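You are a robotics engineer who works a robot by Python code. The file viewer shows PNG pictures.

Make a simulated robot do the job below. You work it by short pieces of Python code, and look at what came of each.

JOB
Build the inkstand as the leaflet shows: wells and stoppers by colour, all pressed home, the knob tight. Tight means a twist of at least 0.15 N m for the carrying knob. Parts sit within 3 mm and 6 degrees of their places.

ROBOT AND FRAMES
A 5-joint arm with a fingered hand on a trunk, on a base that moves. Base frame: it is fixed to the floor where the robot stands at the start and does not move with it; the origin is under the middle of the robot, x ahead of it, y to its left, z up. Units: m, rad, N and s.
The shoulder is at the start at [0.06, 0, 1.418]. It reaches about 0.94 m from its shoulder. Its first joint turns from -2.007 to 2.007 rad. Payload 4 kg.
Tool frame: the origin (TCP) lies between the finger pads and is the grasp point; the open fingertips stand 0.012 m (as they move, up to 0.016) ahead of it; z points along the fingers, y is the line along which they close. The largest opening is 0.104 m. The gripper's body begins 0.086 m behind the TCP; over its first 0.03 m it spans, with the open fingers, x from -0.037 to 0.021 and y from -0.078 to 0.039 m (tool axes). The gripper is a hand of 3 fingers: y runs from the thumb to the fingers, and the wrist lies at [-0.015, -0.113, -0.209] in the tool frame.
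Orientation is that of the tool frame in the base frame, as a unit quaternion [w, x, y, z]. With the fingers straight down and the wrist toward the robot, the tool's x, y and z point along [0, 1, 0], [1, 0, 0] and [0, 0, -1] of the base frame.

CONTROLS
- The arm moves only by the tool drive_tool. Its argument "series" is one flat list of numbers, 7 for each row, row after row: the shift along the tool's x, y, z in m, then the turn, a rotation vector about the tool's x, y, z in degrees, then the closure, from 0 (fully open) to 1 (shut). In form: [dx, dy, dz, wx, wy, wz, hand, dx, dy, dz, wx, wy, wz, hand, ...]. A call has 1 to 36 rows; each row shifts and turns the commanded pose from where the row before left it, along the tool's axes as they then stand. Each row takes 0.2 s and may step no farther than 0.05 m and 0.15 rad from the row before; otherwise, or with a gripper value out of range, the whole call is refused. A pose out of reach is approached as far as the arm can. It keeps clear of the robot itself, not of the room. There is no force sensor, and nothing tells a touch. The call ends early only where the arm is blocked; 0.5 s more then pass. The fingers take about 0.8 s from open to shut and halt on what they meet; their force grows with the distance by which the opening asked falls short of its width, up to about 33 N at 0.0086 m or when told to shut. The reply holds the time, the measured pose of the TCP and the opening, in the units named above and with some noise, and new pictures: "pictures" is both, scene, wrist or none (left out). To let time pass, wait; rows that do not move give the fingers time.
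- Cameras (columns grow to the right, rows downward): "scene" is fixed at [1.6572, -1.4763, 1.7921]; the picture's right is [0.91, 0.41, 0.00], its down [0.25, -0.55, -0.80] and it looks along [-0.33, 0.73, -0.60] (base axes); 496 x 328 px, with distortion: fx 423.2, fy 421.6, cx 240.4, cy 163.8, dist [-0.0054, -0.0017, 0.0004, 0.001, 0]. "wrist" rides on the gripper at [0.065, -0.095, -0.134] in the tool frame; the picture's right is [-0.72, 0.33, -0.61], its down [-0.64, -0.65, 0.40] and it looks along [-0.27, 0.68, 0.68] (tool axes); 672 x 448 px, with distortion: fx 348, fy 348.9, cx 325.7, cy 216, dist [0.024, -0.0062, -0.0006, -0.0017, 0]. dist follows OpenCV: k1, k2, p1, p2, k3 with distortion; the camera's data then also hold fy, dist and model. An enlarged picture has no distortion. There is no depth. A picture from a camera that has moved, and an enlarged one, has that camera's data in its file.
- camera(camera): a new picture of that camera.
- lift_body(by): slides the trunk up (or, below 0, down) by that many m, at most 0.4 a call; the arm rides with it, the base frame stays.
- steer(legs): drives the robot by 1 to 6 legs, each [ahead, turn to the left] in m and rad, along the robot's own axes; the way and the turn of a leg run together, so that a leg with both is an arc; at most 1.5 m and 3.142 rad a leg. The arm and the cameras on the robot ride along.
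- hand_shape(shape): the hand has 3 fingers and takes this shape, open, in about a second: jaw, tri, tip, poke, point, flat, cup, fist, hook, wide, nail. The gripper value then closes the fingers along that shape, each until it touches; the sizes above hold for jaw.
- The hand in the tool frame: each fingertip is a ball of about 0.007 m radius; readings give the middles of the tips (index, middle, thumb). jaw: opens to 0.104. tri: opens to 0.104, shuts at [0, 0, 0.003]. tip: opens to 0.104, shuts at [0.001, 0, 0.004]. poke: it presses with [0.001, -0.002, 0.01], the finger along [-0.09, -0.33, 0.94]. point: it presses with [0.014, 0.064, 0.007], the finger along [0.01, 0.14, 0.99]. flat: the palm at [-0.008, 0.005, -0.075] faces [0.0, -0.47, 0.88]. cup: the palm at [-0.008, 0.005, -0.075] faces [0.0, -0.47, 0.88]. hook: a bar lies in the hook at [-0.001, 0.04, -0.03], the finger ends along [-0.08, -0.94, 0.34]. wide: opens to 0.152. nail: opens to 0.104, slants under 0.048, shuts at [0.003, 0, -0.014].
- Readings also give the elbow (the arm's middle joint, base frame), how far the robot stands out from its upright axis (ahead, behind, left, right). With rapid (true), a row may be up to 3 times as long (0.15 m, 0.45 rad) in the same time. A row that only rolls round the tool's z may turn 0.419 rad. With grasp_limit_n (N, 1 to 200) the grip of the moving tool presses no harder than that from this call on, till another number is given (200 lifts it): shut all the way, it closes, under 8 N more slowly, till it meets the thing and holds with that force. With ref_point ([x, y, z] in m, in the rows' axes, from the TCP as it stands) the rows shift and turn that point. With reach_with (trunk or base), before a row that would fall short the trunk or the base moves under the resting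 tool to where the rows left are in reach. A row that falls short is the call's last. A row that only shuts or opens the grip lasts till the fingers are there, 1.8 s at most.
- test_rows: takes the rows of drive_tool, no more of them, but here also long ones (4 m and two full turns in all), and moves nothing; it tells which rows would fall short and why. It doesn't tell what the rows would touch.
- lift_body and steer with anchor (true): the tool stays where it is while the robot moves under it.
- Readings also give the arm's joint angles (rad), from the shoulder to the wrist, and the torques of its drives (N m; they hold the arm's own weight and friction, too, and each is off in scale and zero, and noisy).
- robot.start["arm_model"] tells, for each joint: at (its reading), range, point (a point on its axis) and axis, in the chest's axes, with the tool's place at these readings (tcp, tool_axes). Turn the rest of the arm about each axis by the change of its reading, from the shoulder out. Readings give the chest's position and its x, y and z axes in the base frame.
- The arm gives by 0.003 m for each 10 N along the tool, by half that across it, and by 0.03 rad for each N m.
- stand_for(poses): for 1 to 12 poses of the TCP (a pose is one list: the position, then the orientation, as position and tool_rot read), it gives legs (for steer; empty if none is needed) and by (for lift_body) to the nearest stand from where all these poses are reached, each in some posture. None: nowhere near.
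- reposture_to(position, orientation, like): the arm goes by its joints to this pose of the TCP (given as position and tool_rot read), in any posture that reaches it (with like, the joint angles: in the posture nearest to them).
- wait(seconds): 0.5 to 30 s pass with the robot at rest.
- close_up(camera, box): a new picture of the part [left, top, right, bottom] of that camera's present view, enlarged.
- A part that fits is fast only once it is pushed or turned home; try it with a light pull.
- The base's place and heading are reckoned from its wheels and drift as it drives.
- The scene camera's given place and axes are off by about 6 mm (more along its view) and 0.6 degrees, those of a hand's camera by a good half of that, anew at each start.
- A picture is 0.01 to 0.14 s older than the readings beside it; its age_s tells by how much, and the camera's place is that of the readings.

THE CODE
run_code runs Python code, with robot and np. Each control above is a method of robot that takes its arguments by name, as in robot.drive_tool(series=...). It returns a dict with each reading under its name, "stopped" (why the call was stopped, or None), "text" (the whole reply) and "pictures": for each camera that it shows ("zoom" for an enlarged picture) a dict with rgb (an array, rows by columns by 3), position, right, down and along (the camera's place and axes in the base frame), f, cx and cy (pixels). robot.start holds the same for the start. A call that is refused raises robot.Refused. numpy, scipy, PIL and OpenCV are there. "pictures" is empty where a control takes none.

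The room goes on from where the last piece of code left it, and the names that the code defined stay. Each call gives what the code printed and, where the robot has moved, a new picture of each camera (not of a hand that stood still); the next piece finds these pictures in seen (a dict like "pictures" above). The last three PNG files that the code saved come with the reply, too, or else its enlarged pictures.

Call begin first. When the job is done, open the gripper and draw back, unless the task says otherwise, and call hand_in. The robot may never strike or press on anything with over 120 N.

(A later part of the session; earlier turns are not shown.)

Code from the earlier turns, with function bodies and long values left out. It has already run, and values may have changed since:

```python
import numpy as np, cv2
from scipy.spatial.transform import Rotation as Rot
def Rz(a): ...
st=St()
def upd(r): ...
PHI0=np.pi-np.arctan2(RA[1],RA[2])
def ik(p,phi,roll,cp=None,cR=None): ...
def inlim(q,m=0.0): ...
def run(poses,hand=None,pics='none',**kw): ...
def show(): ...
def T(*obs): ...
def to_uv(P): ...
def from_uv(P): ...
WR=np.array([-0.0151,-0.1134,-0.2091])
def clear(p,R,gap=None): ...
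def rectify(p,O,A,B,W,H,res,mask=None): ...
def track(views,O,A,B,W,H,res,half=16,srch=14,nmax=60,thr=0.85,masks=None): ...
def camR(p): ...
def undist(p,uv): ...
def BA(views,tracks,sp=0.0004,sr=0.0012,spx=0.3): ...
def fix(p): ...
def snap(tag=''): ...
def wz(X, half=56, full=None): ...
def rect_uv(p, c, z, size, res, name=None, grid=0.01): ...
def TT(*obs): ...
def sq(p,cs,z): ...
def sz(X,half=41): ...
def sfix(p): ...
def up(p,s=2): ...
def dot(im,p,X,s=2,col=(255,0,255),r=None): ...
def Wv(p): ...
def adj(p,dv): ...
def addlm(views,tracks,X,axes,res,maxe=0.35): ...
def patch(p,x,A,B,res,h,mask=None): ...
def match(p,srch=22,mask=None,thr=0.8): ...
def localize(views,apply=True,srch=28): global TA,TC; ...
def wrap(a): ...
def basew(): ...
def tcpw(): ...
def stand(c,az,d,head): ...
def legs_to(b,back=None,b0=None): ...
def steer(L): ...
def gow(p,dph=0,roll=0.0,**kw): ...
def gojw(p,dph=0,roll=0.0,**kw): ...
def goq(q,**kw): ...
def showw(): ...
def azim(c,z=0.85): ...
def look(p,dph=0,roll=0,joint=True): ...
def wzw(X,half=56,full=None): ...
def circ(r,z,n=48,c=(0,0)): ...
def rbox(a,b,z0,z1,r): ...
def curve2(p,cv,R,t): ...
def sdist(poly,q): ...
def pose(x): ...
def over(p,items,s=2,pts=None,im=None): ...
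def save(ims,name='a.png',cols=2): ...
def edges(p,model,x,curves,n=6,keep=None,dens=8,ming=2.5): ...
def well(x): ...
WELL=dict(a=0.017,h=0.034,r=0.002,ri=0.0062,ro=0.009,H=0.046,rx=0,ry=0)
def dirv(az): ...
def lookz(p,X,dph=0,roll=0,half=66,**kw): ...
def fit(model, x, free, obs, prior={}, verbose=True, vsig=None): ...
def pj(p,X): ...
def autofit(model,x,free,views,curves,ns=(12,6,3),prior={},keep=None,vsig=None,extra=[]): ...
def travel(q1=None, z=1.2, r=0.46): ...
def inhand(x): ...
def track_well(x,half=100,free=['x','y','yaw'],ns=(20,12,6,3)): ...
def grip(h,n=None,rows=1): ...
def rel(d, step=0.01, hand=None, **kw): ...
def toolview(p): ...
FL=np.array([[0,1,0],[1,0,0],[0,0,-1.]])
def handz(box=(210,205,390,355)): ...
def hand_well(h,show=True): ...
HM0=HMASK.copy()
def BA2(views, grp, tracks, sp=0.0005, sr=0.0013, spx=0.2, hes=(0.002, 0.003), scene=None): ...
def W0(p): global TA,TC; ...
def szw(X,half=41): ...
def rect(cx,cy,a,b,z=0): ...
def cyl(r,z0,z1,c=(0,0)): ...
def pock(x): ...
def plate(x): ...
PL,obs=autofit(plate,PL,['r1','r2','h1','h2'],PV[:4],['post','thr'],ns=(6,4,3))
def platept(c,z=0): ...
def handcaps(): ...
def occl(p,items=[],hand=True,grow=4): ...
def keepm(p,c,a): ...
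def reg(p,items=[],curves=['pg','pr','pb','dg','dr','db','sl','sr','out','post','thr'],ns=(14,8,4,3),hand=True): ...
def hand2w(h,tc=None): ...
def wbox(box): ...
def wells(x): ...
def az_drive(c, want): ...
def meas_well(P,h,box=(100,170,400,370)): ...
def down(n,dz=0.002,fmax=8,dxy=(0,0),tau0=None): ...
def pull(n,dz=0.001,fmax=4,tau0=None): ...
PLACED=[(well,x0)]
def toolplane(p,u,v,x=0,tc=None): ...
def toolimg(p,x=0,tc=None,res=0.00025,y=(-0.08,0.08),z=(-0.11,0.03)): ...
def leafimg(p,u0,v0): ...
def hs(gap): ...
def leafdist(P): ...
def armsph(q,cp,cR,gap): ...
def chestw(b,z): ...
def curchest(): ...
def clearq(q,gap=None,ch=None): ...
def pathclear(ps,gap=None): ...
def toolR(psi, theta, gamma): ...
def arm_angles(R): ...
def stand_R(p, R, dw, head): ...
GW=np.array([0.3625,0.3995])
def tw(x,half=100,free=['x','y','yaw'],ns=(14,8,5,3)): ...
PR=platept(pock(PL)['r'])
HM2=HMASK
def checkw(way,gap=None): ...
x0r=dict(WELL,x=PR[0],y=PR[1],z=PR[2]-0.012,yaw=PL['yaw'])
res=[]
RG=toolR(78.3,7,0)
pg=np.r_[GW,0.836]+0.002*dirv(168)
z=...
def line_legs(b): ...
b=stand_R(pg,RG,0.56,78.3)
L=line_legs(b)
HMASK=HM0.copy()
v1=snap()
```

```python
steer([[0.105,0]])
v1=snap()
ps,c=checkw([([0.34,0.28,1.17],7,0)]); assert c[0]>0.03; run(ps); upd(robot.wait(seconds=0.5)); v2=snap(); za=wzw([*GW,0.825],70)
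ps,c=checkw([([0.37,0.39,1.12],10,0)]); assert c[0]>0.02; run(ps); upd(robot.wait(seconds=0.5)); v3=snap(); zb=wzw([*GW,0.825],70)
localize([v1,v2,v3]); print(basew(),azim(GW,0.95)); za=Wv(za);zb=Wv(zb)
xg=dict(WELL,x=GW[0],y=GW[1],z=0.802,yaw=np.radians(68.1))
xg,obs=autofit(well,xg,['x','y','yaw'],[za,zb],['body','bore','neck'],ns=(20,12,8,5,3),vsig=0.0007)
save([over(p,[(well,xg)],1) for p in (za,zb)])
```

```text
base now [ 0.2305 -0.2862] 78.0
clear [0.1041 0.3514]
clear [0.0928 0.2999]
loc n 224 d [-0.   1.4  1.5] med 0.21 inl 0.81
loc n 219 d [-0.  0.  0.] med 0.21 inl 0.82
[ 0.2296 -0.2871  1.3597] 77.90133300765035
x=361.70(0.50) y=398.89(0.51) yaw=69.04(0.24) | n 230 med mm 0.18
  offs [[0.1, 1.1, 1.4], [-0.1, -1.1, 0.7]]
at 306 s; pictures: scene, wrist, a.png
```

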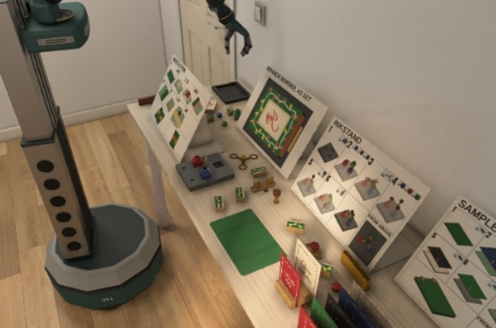

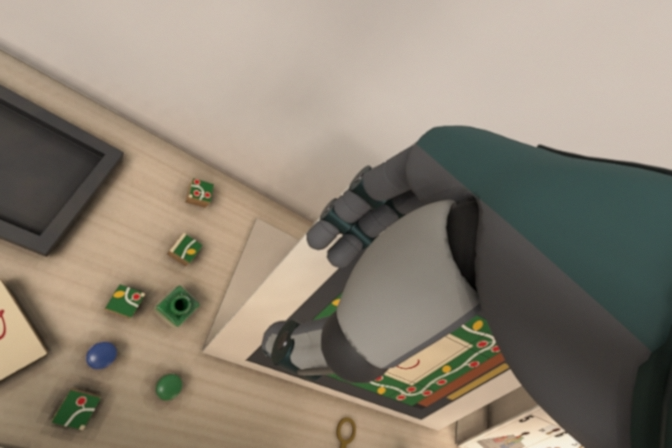

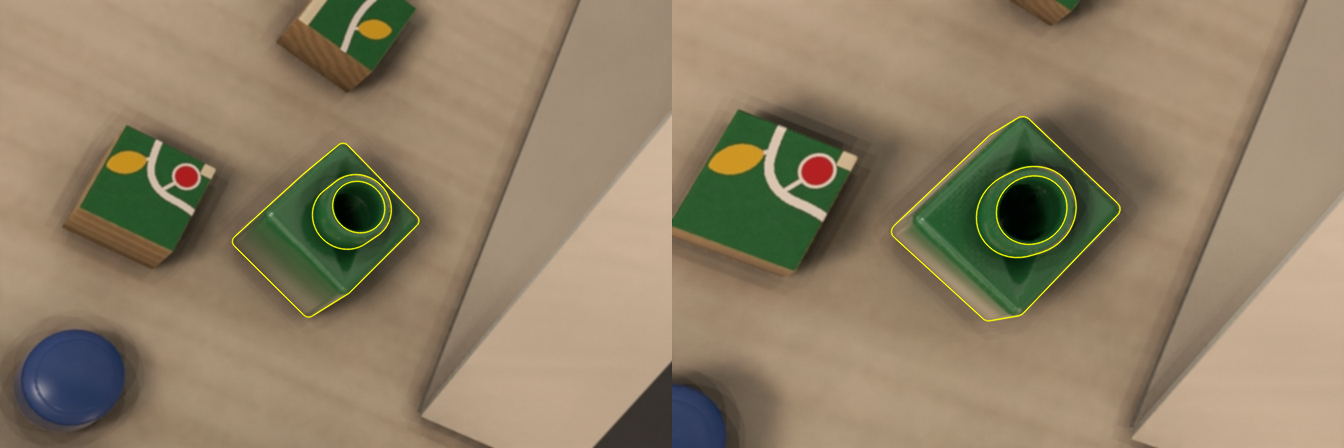

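```python
PG=platept(pock(PL)['g'])
def postclear(p,R,gap):
    C,r=hs(gap); P=C@R.T+p; o=platept((0,0)); d=np.hypot(P[:,0]-o[0],P[:,1]-o[1]); h=P[:,2]-o[2]
    return min((np.hypot(np.maximum(d-0.004,0),np.maximum(h-0.041,0))-r).min(),(np.hypot(np.maximum(d-0.003,0),np.maximum(h-0.055,0))-r).min())
for th in (5,7):
  for xo in (0,0.002):
    for m in (9,0):
        R=toolR(90.3+m,th,0); p=PG+[0,0,-0.012+0.031]+xo*dirv(180); print(th,xo,m,[round(postclear(p,R,g),4) for g in (0.03,0.038,0.044)])
tg=np.array([xg['x'],xg['y'],0.833])+0.001*dirv(168)
ps,c=checkw([(tg+[0,0,0.2],6,0),(tg,6,0)],0.048)
ps,c=checkw([(tg+[0,0,0.2],6,0),(tg+[0,0,0.09],6,0)],0.048); assert c[0]>0.012
run(ps,hand=0.54); upd(robot.wait(seconds=0.5)); showw()
xg,z=tw(xg,80); print(inhand(xg)[0])
p=szw([0.35,0.33,0.97],75); im=up(p,2); P,r=armsph(st.q,*curchest(),st.gap)
for a,b_ in list(zip(P,r))[::3]: dot(im,p,a,r=b_)
save([im,over(z,[(well,xg)],1)])
```

```text
5 0 9 [np.float64(0.0014), np.float64(-0.0014), np.float64(-0.0033)]
5 0 0 [np.float64(0.0001), np.float64(-0.0031), np.float64(-0.0056)]
5 0.002 9 [np.float64(0.0008), np.float64(-0.0021), np.float64(-0.0043)]
5 0.002 0 [np.float64(0.0003), np.float64(-0.0029), np.float64(-0.0053)]
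7 0 9 [np.float64(0.0024), np.float64(-0.0004), np.float64(-0.0024)]
7 0 0 [np.float64(0.0013), np.float64(-0.0019), np.float64(-0.0044)]
7 0.002 9 [np.float64(0.002), np.float64(-0.001), np.float64(-0.0032)]
7 0.002 0 [np.float64(0.0015), np.float64(-0.0017), np.float64(-0.0041)]
clear [0.0149 0.0148]
clear [0.0148 0.1048]
tcp [0.3609 0.4012 0.9234] yaw_y 78.02 z [-0.0202 -0.1008 -0.9947] q [-0.002  1.421  1.192 -0.014  0.   ] gap 0.0478 tau [ -0.09 -23.46  -7.33  -0.92   0.08] chest z 1.4183
x=360.73(0.04) y=398.93(0.04) yaw=68.29(0.25) | n 191 med mm 0.15
[-0.0002  0.0102  0.121 ]
at 309 s; pictures: scene, wrist, a.png
```

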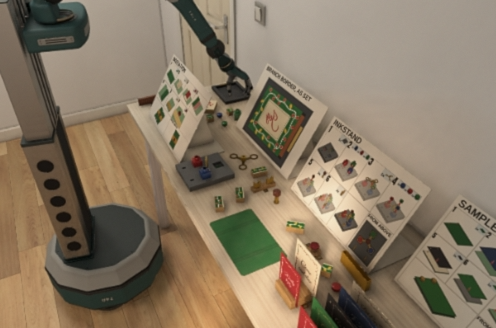

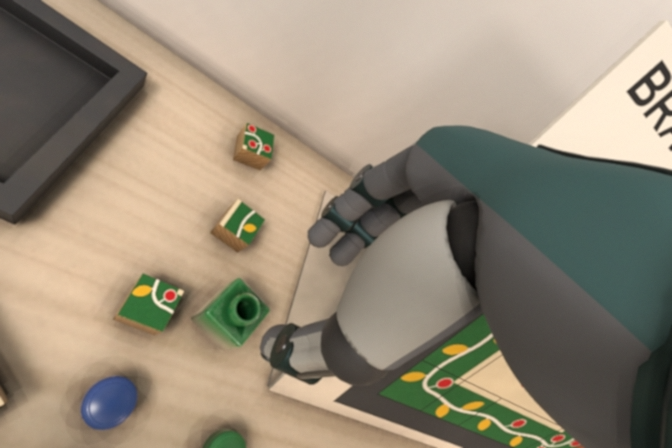

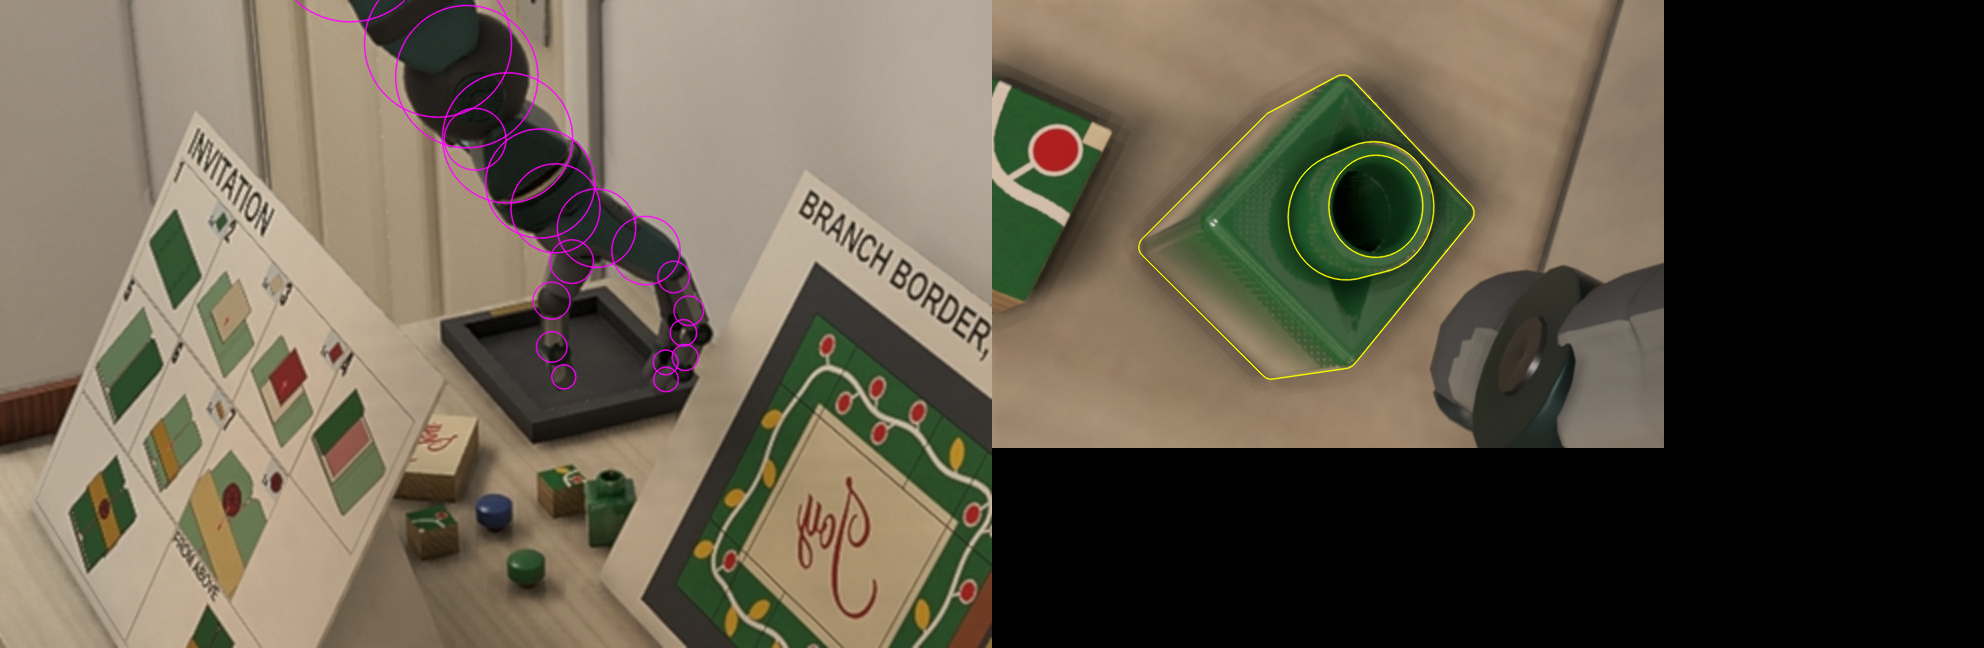

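```python
ims=[]
tg=np.array([xg['x'],xg['y'],0.875])-0.001*dirv(168)
ps,c=checkw([(tg,7,0)]); assert c[0]>0.011; run(ps); upd(robot.wait(seconds=0.5))
xg,z=tw(xg); t0_=st.tau.copy()
for zz in (0.852,0.8325):
    tg=np.array([xg['x'],xg['y'],zz])-0.001*dirv(168)
    rel(tg-tcpw()[0],0.006); upd(robot.wait(seconds=0.5)); showw(); print(clearq(st.q))
    xg,z=tw(xg); e=np.array([xg['x'],xg['y']])-tcpw()[0][:2]; print('off',e); ims.append(over(z,[(well,xg)],1))
    if np.hypot(e[0],e[1])>0.004: break
p=szw([0.35,0.33,0.95],70)
save(ims); save(up(p,2),'b.png')
```

```text
clear [0.0143 0.0563]
x=360.76(0.05) y=398.17(0.05) yaw=67.94(0.33) | n 150 med mm 0.17
tcp [0.362  0.3965 0.8533] yaw_y 77.87 z [-0.0237 -0.1219 -0.9923] q [ 0.003  1.639  0.955  0.026 -0.002] gap 0.0478 tau [  0.38 -23.22  -7.    -0.83   0.02] chest z 1.4183
(np.float64(0.013985618059507657), 29, np.float64(0.03406538451351404))
x=361.72(0.05) y=398.30(0.05) yaw=68.63(0.28) | n 166 med mm 0.16
off [-0.0003  0.0018]
tcp [0.3626 0.3978 0.8311] yaw_y 77.96 z [-0.0216 -0.1216 -0.9923] q [ 0.003  1.721  0.848  0.051 -0.002] gap 0.0478 tau [ -0.2  -23.23  -7.31  -0.9    0.03] chest z 1.4183
(np.float64(0.01460716780457668), 30, np.float64(0.01224558111654761))
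x=359.73(0.05) y=398.93(0.05) yaw=68.39(0.31) | n 147 med mm 0.15
off [-0.0029  0.0012]
at 314 s; pictures: scene, wrist, a.png, b.png
```

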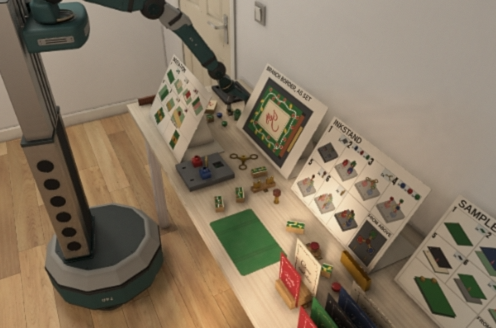

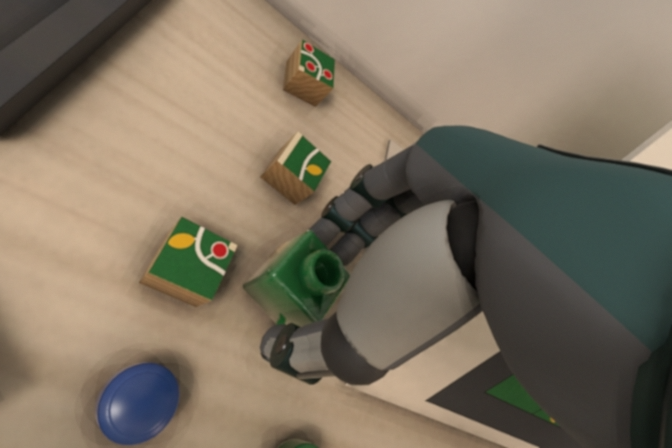

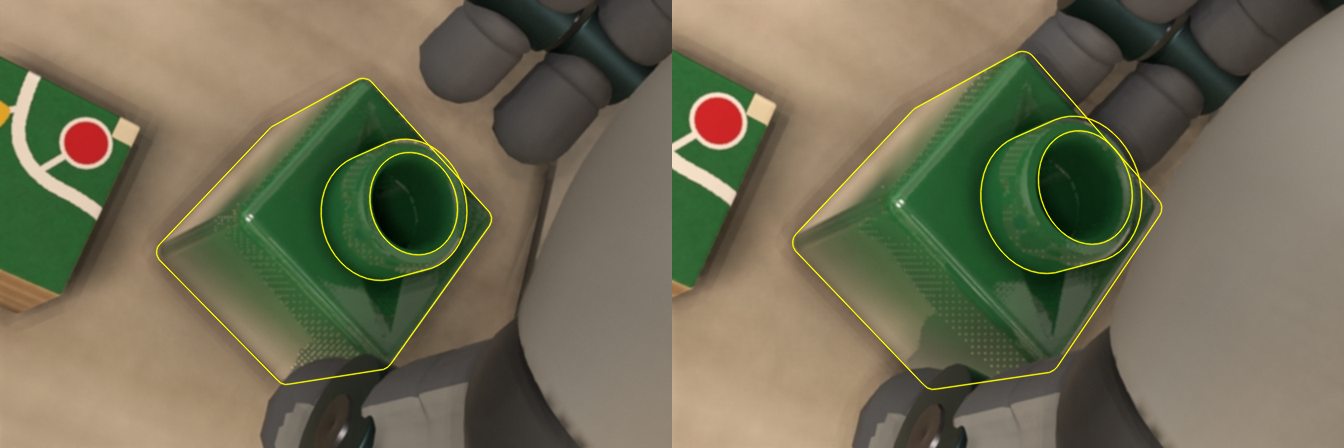

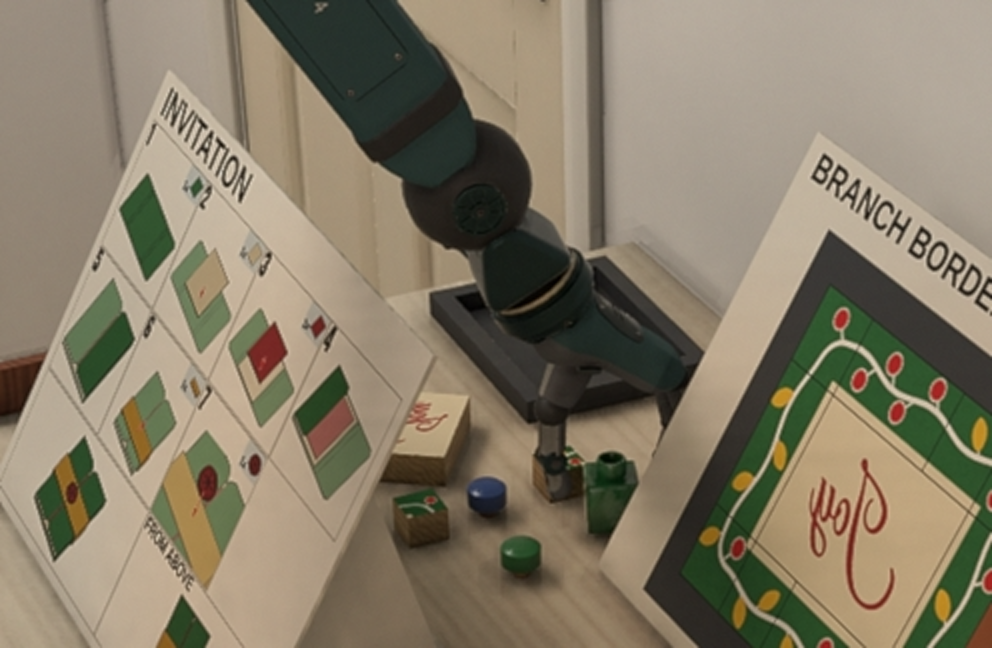

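```python
rel([-0.0005,0.0005,0.001])
grip(1.0,12); print(st.gap,st.tips.ravel())
rel([0,0,0.012],0.006); rel([-0.004,0,0.03]); upd(robot.wait(seconds=1.0))
def w2hand(x,tc=None):
    p,R=tcpw() if tc is None else tc; Ro,t=pose(x); Rh=FL@R.T@Ro; th=FL@R.T@(t-p)
    yaw=np.arctan2(Rh[1,0]-Rh[0,1],Rh[0,0]+Rh[1,1]); rv=Rot.from_matrix(Rh@Rz(-yaw)).as_rotvec()
    return dict(x,x=th[0],y=th[1],z=th[2],yaw=yaw,rx=rv[0],ry=rv[1])
hg=w2hand(dict(xg,z=0.802+0.042,x=xg['x']-0.004)); print(hg)
hg,im=hand_well(hg); hg,im=hand_well(hg); save(im); print(st.gap,st.tips.ravel())
```

```text
0.0322 [ 0.0063  0.0218  0.0033 -0.0116  0.0206  0.0047  0.0001 -0.0236  0.0032]
{'a': 0.01675, 'h': 0.0362, 'r': 0.002, 'ri': 0.00765, 'ro': 0.00985, 'H': 0.0473, 'rx': np.float64(-0.00029694149105733076), 'ry': np.float64(-0.12359988929118974), 'x': np.float64(0.005659543711892456), 'y': np.float64(0.0042584449657644295), 'z': np.float64(-0.02942802227789211), 'yaw': np.float64(-0.16738498409646807)}
x=7.85(0.25) y=0.67(0.17) z=-35.08(0.40) yaw=-12.15(0.40) rx=-0.01(0.25) ry=-7.31(0.25) | n 119 med mm 0.21
x=8.47(0.26) y=0.47(0.14) z=-35.35(0.36) yaw=-6.92(0.42) rx=1.78(0.19) ry=-9.34(0.22) | n 142 med mm 0.19
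0.0303 [ 0.0063  0.0218  0.0033 -0.0113  0.02    0.0043  0.0006 -0.0235  0.0031]
at 319 s; pictures: scene, wrist, a.png
```

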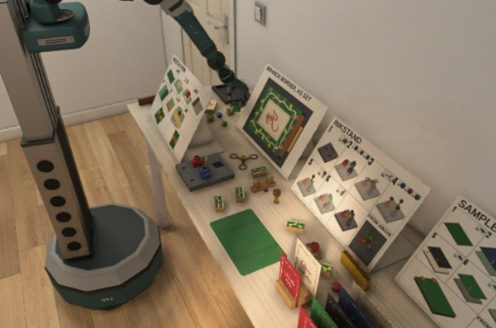

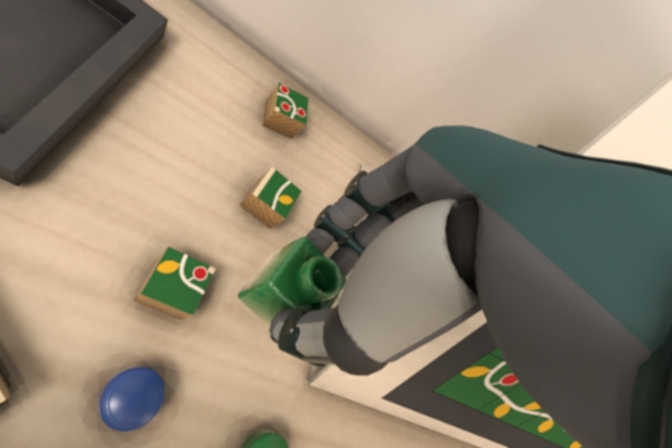

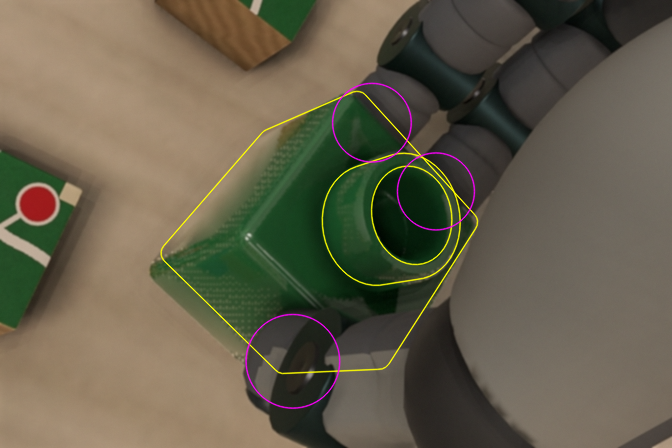

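```python
tv=toolview(handz())
def wellp(x):
    M=well(x); a=x['a']-0.0007
    M.update(c1=('p',np.array([[-a,a,0.0007]])),c2=('p',np.array([[-a,a,x['h']-0.0007]])),c3=('p',np.array([[a,a,x['h']-0.0007]])),c4=('p',np.array([[0,0,x['H']]]))); return M
h0=dict(WELL,x=0.002,y=0.002,z=-0.031,yaw=0,ry=-0.05)
h0=fit(wellp,h0,['x','y','z','yaw','rx','ry'],[(tv,'c1',[150,268]),(tv,'c2',[247,236]),(tv,'c3',[356,92]),(tv,'c4',[410,215])])
hg,obs=autofit(well,h0,['x','y','z','yaw','rx','ry'],[tv],['body','bore','neck'],ns=(8,5,3))
im=over(tv,[(well,hg)],2,np.vstack([o[2] for o in obs])); dot(im,tv,st.tips@FL.T,r=0.007); save(im)
```

```text
x=3.68(0.88) y=1.82(0.46) z=-32.11(1.39) yaw=-5.71(0.72) rx=2.12(0.63) ry=-6.41(0.58) | n 8 med mm 0.05
x=3.00(0.15) y=1.73(0.10) z=-32.73(0.25) yaw=-5.87(0.29) rx=1.33(0.16) ry=-5.45(0.16) | n 163 med mm 0.09
at 319 s; pictures: a.png
```

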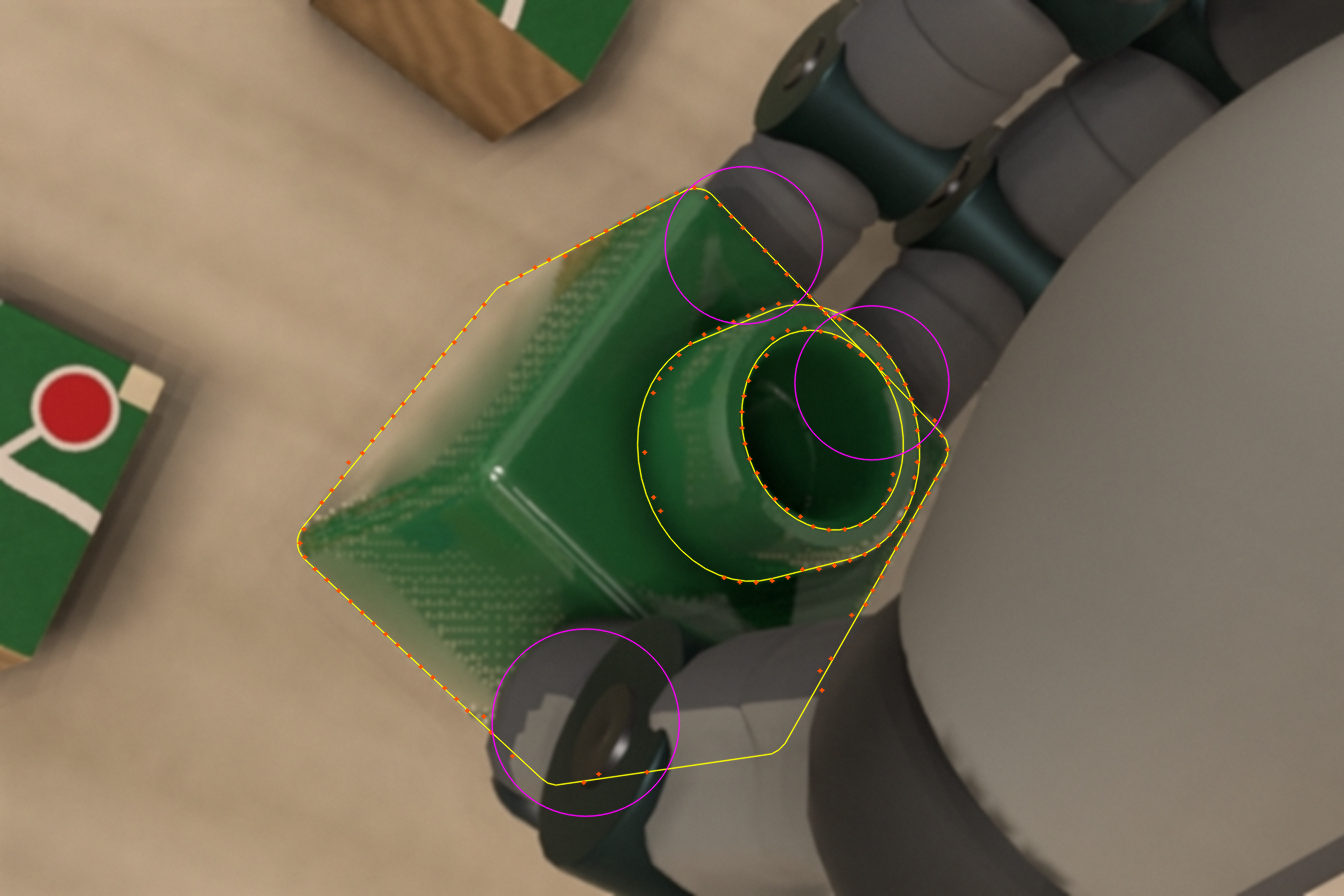

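```python
p,R=tcpw()
ps,c=checkw([([p[0]-0.005,p[1],1.0],7,0),([p[0]-0.01,p[1]-0.02,1.17],7,0),([0.33,0.22,1.2],3,0)]); assert c[0]>0.012; run(ps); travel(q1=0)
def place_pose(h,pos,yaw):
    Rh,th=pose(h); R=Rz(yaw)@(FL@Rh).T; return np.array(pos)-R@FL@th,R
pp,RR=place_pose(hg,PG,PL['yaw']+np.pi/2); print(pp,np.degrees(arm_angles(RR)),np.degrees(PHI0))
b=stand_R(pp,RR,0.50,20); print(b); L=line_legs(b); print(L)
steer(L); travel(q1=-1.2); HMASK=HM2
v1=snap(); v2=look([0.72,0.05,1.08],5); localize([v1,v2]); hg,im=hand_well(hg); save(im)
```

```text
clear [0.0184 0.0813]
[0.6637 0.1711 0.8578] [ 94.0921 148.4212  -2.5408] 142.9977976221382
[ 0.6631 -0.4396  0.3491]
[[-0.3441189001948723, 0], [0, -1.0106601975879763], [0.5380690172299452, 0]]
base now [ 0.6628 -0.446 ] 21.3
loc n 334 d [-8.4 -6.5  4.6] med 0.16 inl 0.96
loc n 323 d [-0.   0.   0.1] med 0.15 inl 0.98
x=2.83(0.15) y=1.94(0.09) z=-32.43(0.25) yaw=-5.29(0.26) rx=0.30(0.15) ry=-4.84(0.16) | n 176 med mm 0.1
at 337 s; pictures: scene, wrist, a.png
```

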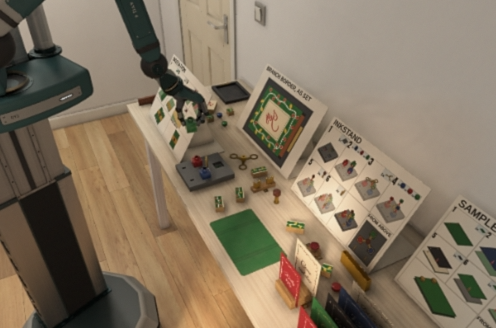

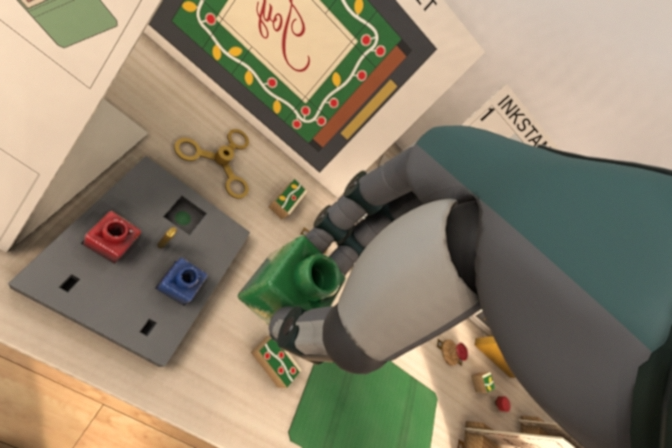

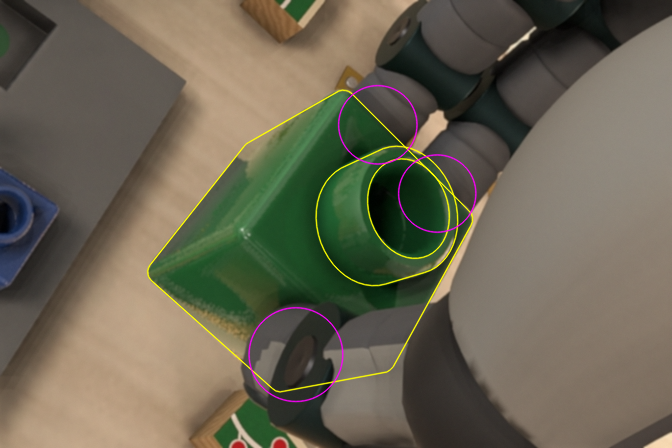

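```python
def arm_az(p,R):
    az,phi,ro=arm_angles(R); q=ik(p,phi,ro,*curchest()); return np.degrees(basew()[2]-q[0]),np.degrees(az)
def square(p,R,tol=0.35):
    a,want=arm_az(p,R); b=basew(); w=p+R@WR; d=np.linalg.norm(w[:2]-b[:2]-0.06*np.array([np.cos(b[2]),np.sin(b[2])]))
    s=d*np.sin(np.radians(want-a))/np.sin(np.radians(want)-b[2]); print('arm az %.2f want %.2f drive %.4f'%(a,want,s))
    if abs(want-a)>tol: steer([[float(s),0]]); print(arm_az(p,R))
def wayR(p,R): az,phi,ro=arm_angles(R); return (np.array(p),np.degrees(phi-PHI0),ro)
pp,RR=place_pose(hg,PG,PL['yaw']+np.pi/2); square(pp,RR)
print([[round(postclear(pp+[0,0,dz],RR,g),4) for g in (0.030,0.038)] for dz in (0.02,0.01,0,-0.006,-0.012)])
ps,c=checkw([wayR(pp+[0.01,0,0.10],RR),wayR(pp+[0,0,0.06],RR),wayR(pp+[0,0.002,0.025],RR)]); assert c[0]>0.015
run(ps); upd(robot.wait(seconds=0.5)); showw()
BOXG=(130,210,430,430)
hg,xw,e=meas_well(PG,hg,BOXG)
```

```text
arm az 94.24 want 95.16 drive 0.0082
base now [ 0.6717 -0.432 ] 20.7
(np.float64(94.57343724087981), np.float64(95.15507146168048))
[[np.float64(0.0103), np.float64(0.0068)], [np.float64(0.0066), np.float64(0.003)], [np.float64(0.0031), np.float64(-0.0005)], [np.float64(0.0022), np.float64(-0.0005)], [np.float64(0.001), np.float64(-0.002)]]
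clear [0.0715 0.0655]
tcp [0.6646 0.1734 0.8834] yaw_y 95.15 z [ 0.0136 -0.0848 -0.9963] q [-1.29   1.447  1.356 -0.222 -0.01 ] gap 0.03 tau [  0.11 -22.73  -5.35  -0.98   0.07] chest z 1.4184
x=2.20(0.15) y=1.82(0.09) z=-32.53(0.24) yaw=-5.45(0.26) rx=0.27(0.15) ry=-3.65(0.16) | n 173 med mm 0.08
  reg off [-0.5  0.5  0.3] 123
  reg off [ 0.5 -0.   1.3] 105
wrist only [-0.25  2.27 26.14] tilt [-1.2 -0.2]
x=661.85(0.07) y=171.00(0.10) z=851.00(0.16) | n 148 med mm 0.14
REL mm [-0.89  0.16 26.06] yaw err -0.62
at 341 s; pictures: scene, wrist, a.png
```

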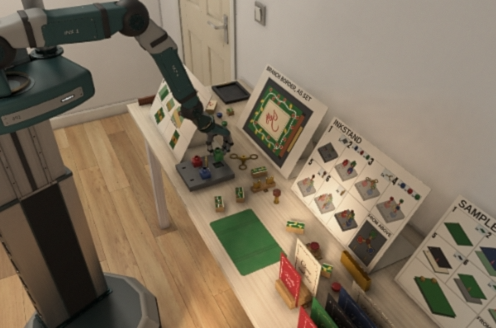

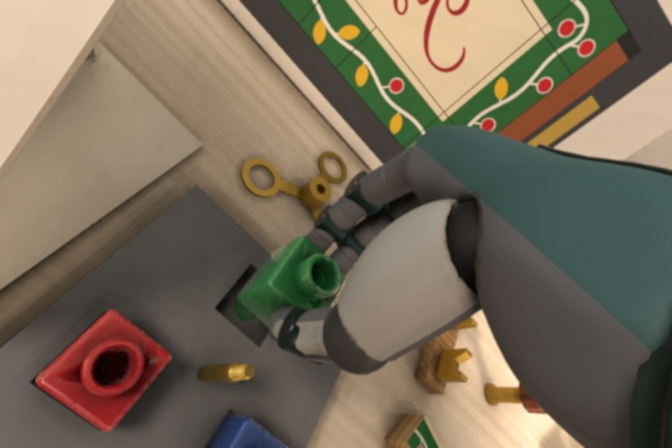

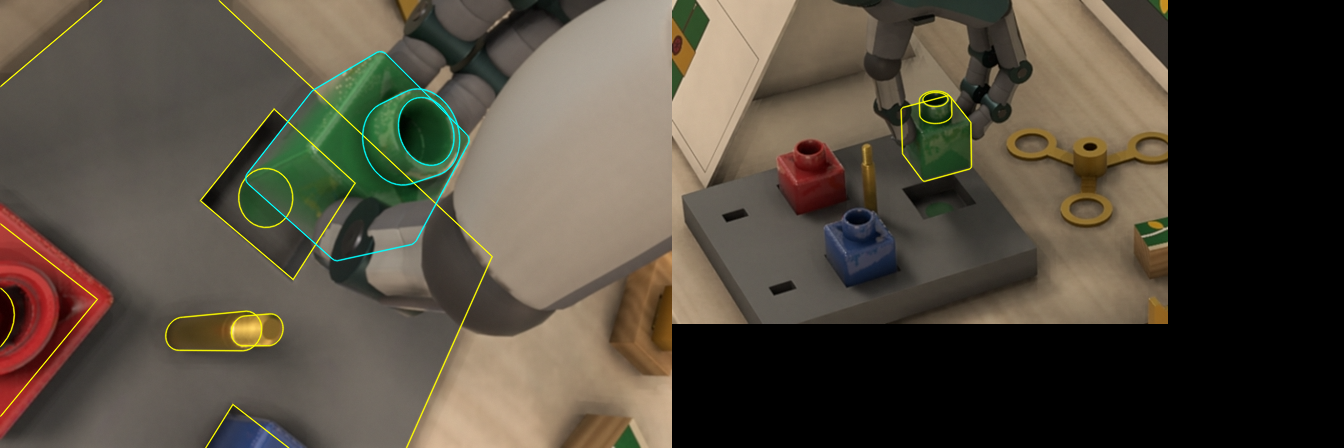

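```python
rel([-e[0],0.0005-e[1],0.004-e[2]],0.006); upd(robot.wait(seconds=0.5)); showw()
hg,xw,e=meas_well(PG,hg,BOXG)
save(up(szw(PG+[0,-0.02,0.035],30),2),'b.png')
```

```text
tcp [0.6669 0.1739 0.8604] yaw_y 95.03 z [ 0.0161 -0.0859 -0.9962] q [-1.286  1.515  1.286 -0.22  -0.014] gap 0.03 tau [ -0.16 -22.88  -5.98  -1.     0.05] chest z 1.4184
x=2.02(0.15) y=1.94(0.09) z=-32.20(0.25) yaw=-5.33(0.26) rx=0.17(0.15) ry=-3.72(0.16) | n 175 med mm 0.09
  reg off [-0.6 -0.   0.8] 98
  reg off [ 0.7 -0.1  1.5] 89
wrist only [2.03 2.1  4.01] tilt [-1.2 -0.4]
x=664.01(0.06) y=171.01(0.09) z=828.28(0.15) | n 153 med mm 0.14
REL mm [1.27 0.16 3.34] yaw err -0.6
at 343 s; pictures: scene, wrist, a.png, b.png
```

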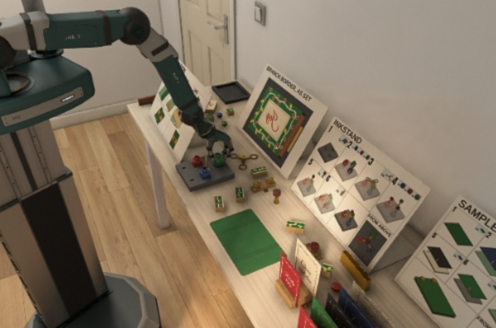

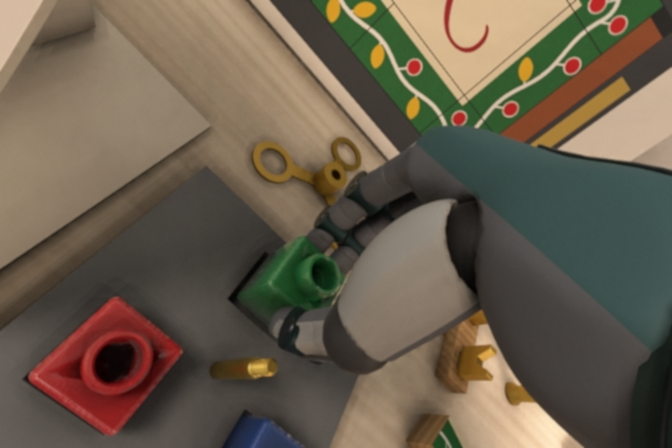

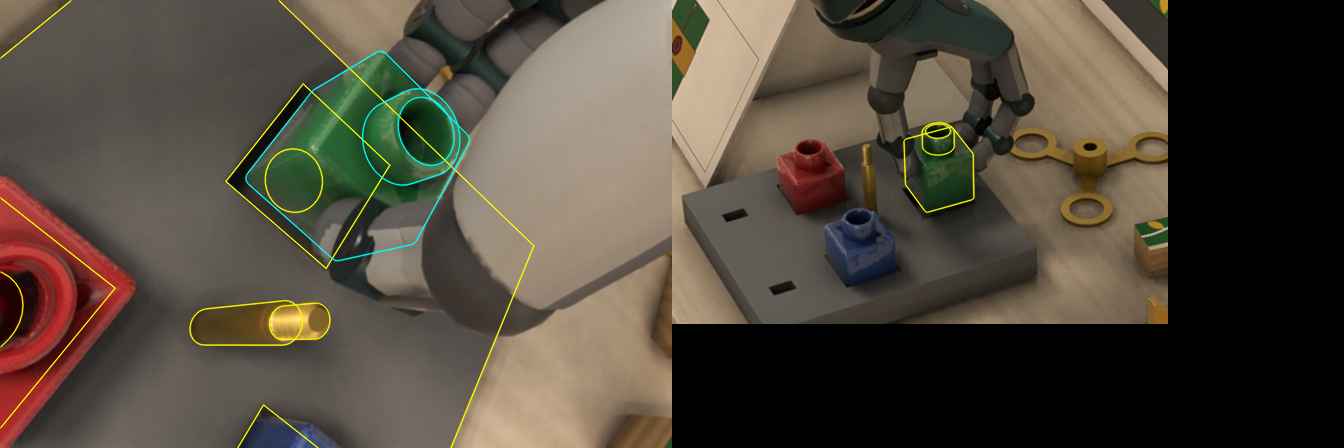

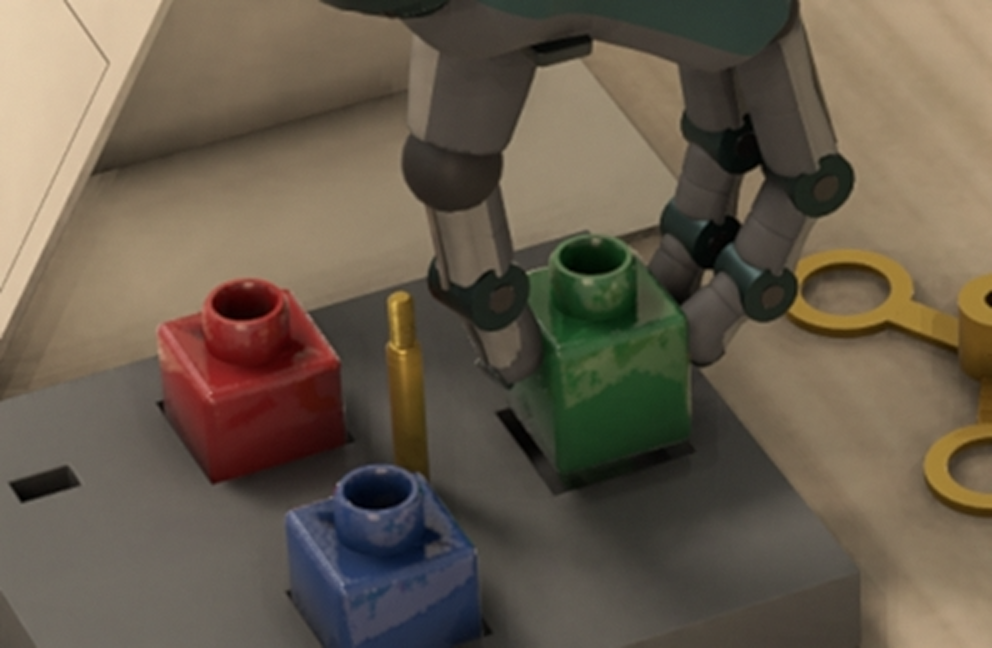

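```python
for k in range(3):
    rel([-e[0],-e[1],0.0025-e[2]]); upd(robot.wait(seconds=0.5))
    hg,xw,e=meas_well(PG,hg,BOXG)
    if np.abs(e[:2]).max()<0.0005: break
if np.abs(e[:2]).max()<0.0007:
    tau0=down(13,0.002,fmax=8)
x0g=dict(WELL,x=PG[0],y=PG[1],z=PG[2]-0.012,yaw=PL['yaw'])
z=reg(szw(PG+[0,-0.02,0.025],32),[(well,x0g)]); save(over(z,[(well,x0g)],2))
```

```text
x=2.21(0.15) y=0.72(0.09) z=-32.27(0.24) yaw=-3.89(0.25) rx=-0.92(0.15) ry=-4.11(0.15) | n 174 med mm 0.08
  reg off [0.3 0.  0.7] 101
  reg off [ 0.7 -0.   1.4] 88
wrist only [3.2  1.09 3.62] tilt [-0.7 -1.3]
x=664.87(0.10) y=170.70(0.12) z=828.70(0.17) | n 99 med mm 0.2
REL mm [ 2.14 -0.14  3.76] yaw err 0.99
x=2.28(0.15) y=0.69(0.09) z=-32.25(0.26) yaw=-4.67(0.26) rx=-1.56(0.16) ry=-4.29(0.16) | n 169 med mm 0.09
  reg off [-0.9  0.7 -0.2] 87
  reg off [ 0.6 -0.   1.3] 94
wrist only [-2.13  2.64  1.16] tilt [-0.5 -1.8]
x=660.80(0.07) y=171.46(0.10) z=826.82(0.16) | n 153 med mm 0.16
REL mm [-1.94  0.61  1.88] yaw err 0.24
x=2.28(0.16) y=0.75(0.09) z=-32.27(0.25) yaw=-4.69(0.25) rx=-1.45(0.15) ry=-4.28(0.16) | n 169 med mm 0.09
  reg off [-0.6 -0.1  0.3] 89
  reg off [ 0.7 -0.   1.4] 90
wrist only [0.52 0.94 3.03] tilt [-0.4 -1.8]
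x=661.98(0.07) y=171.16(0.10) z=827.59(0.16) | n 153 med mm 0.15
REL mm [-0.76  0.32  2.65] yaw err 0.21
  reg off [0.3 0.  1.4] 79
at 346 s; pictures: scene, wrist, a.png
```

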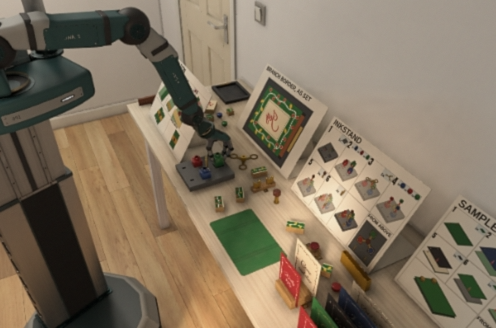

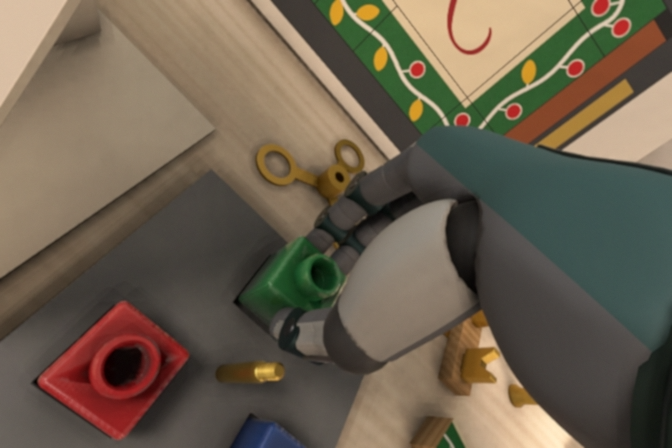

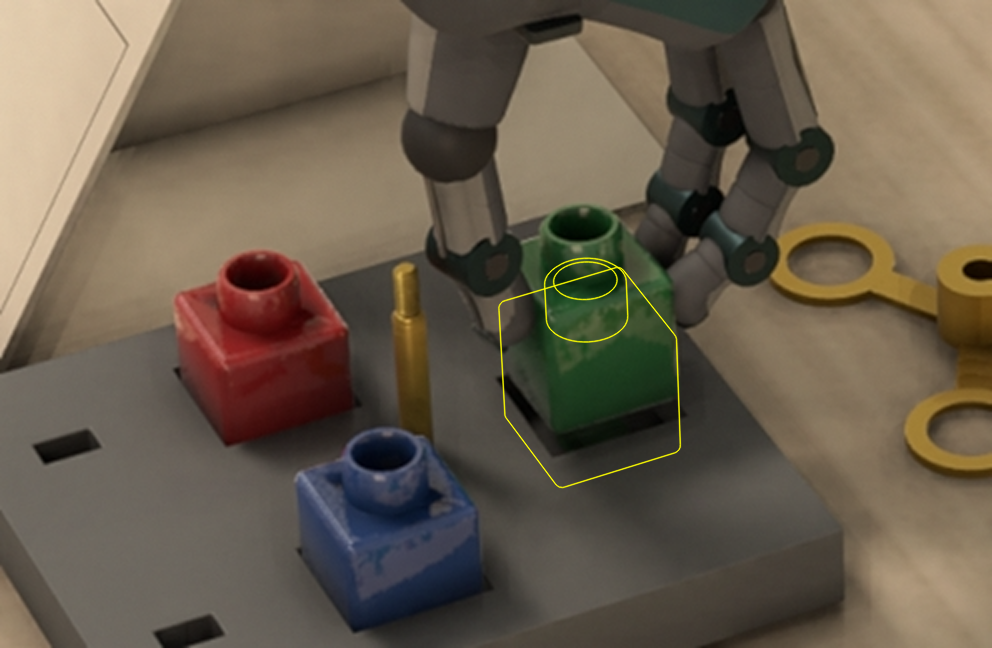

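```python
tau0=down(12,0.002,fmax=8,dxy=(0.0006,-0.0002))
z=reg(szw(PG+[0,-0.02,0.025],32),[(well,x0g)]); save(over(z,[(well,x0g)],2))
```

```text
cmd -2.0 got -2.8 F 0.6 tcp [664.8 171.7 857.2] dtau [ 0.28  0.33 -0.29 -0.06 -0.04] gap 0.0307
cmd -4.0 got -6.2 F 0.3 tcp [664.5 172.6 853.8] dtau [ 0.08  0.19 -0.36  0.    0.01] gap 0.0307
cmd -6.0 got -6.9 F -0.1 tcp [664.  172.7 853.1] dtau [ 0.92 -0.07  0.68  0.01 -0.04] gap 0.0307
cmd -8.0 got -8.9 F 1.0 tcp [664.3 173.2 851.1] dtau [ 0.77  0.61 -0.25  0.05  0.01] gap 0.0307
cmd -10.0 got -12.2 F -0.1 tcp [664.4 173.3 847.8] dtau [-0.15 -0.05  0.26 -0.04 -0.05] gap 0.0307
cmd -12.0 got -13.7 F 0.6 tcp [664.  173.1 846.3] dtau [ 0.47  0.33 -0.37 -0.11 -0.08] gap 0.0302
cmd -14.0 got -14.6 F 0.3 tcp [664.8 172.8 845.4] dtau [ 0.7   0.2  -0.44 -0.23  0.  ] gap 0.0302
cmd -16.0 got -14.9 F 2.0 tcp [664.2 172.6 845.1] dtau [-0.62  1.16  0.28 -0.09 -0.06] gap 0.0302
cmd -18.0 got -16.3 F 7.1 tcp [665.8 172.9 843.7] dtau [ 0.51  4.17  1.09  0.62 -0.13] gap 0.0301
cmd -20.0 got -16.7 F 10.1 tcp [665.3 173.1 843.3] dtau [-0.75  5.93  2.08  0.98 -0.07] gap 0.0304
  reg off [0.4 0.1 1.4] 72
at 351 s; pictures: scene, wrist, a.png
```

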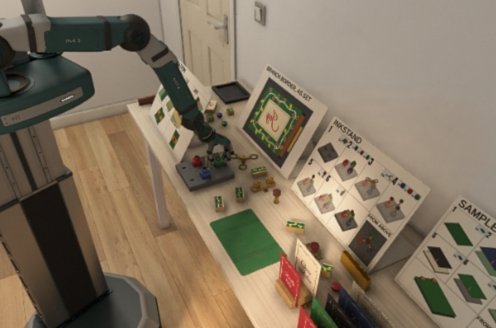

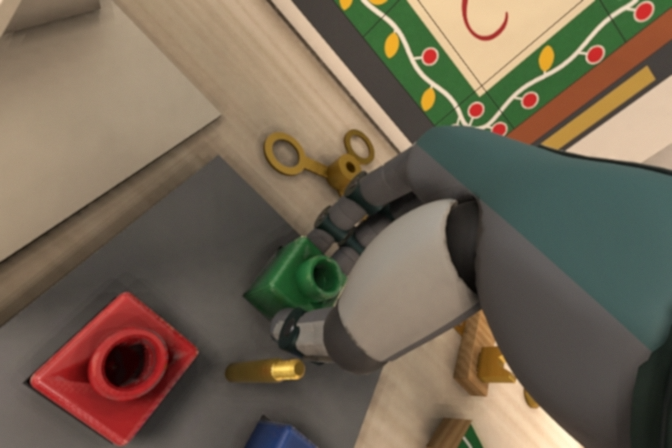

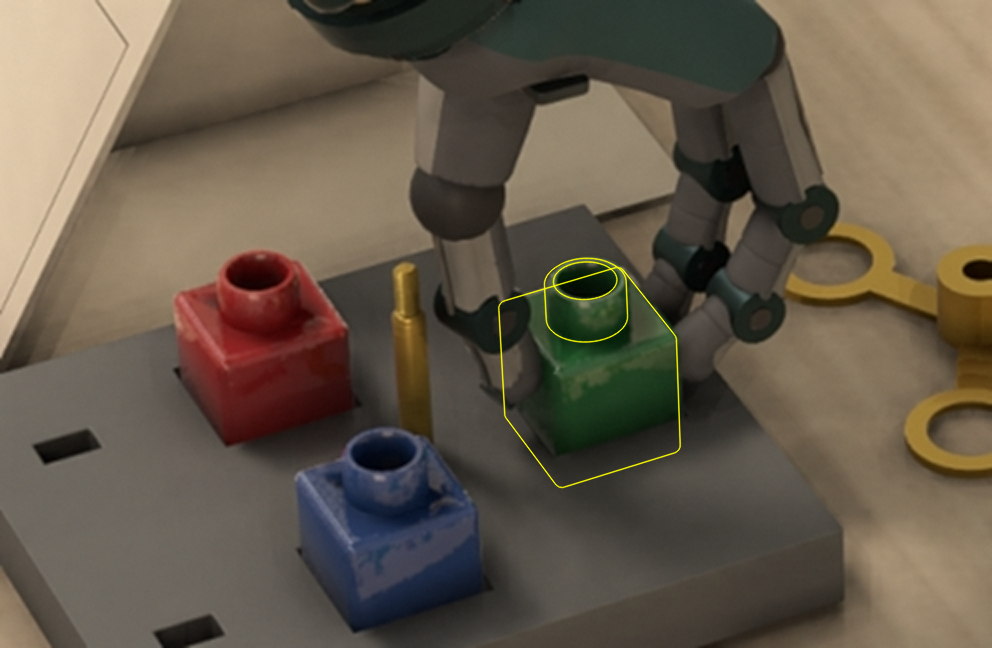

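```python
rel([0,0,0.004]); grip(0.63); print(st.gap); rel([0.001,0.0005,0.03],0.006); rel([0,0,0.05],0.015)
PLACED.append((well,x0g))
z=reg(szw(PG+[0,-0.04,0.02],34)); 
grip(0.3)
FC=np.array([0.649,0.277,0.812])
fa=lookz([0.70,0.24,0.95],FC,dph=8,half=100); fb=lookz([0.66,0.16,0.93],FC,dph=0,half=90); fc=lookz([0.76,0.22,0.92],FC,dph=0,roll=-0.3,half=120)
fs=szw(FC,25)
save([fa['rgb'],fb['rgb'],fc['rgb'],fs['rgb']]); save(over(z,PLACED,2),'b.png')
```

```text
0.0367
  reg off [ 0.9 -0.2  1.5] 118
at 362 s; pictures: scene, wrist, a.png, b.png
```

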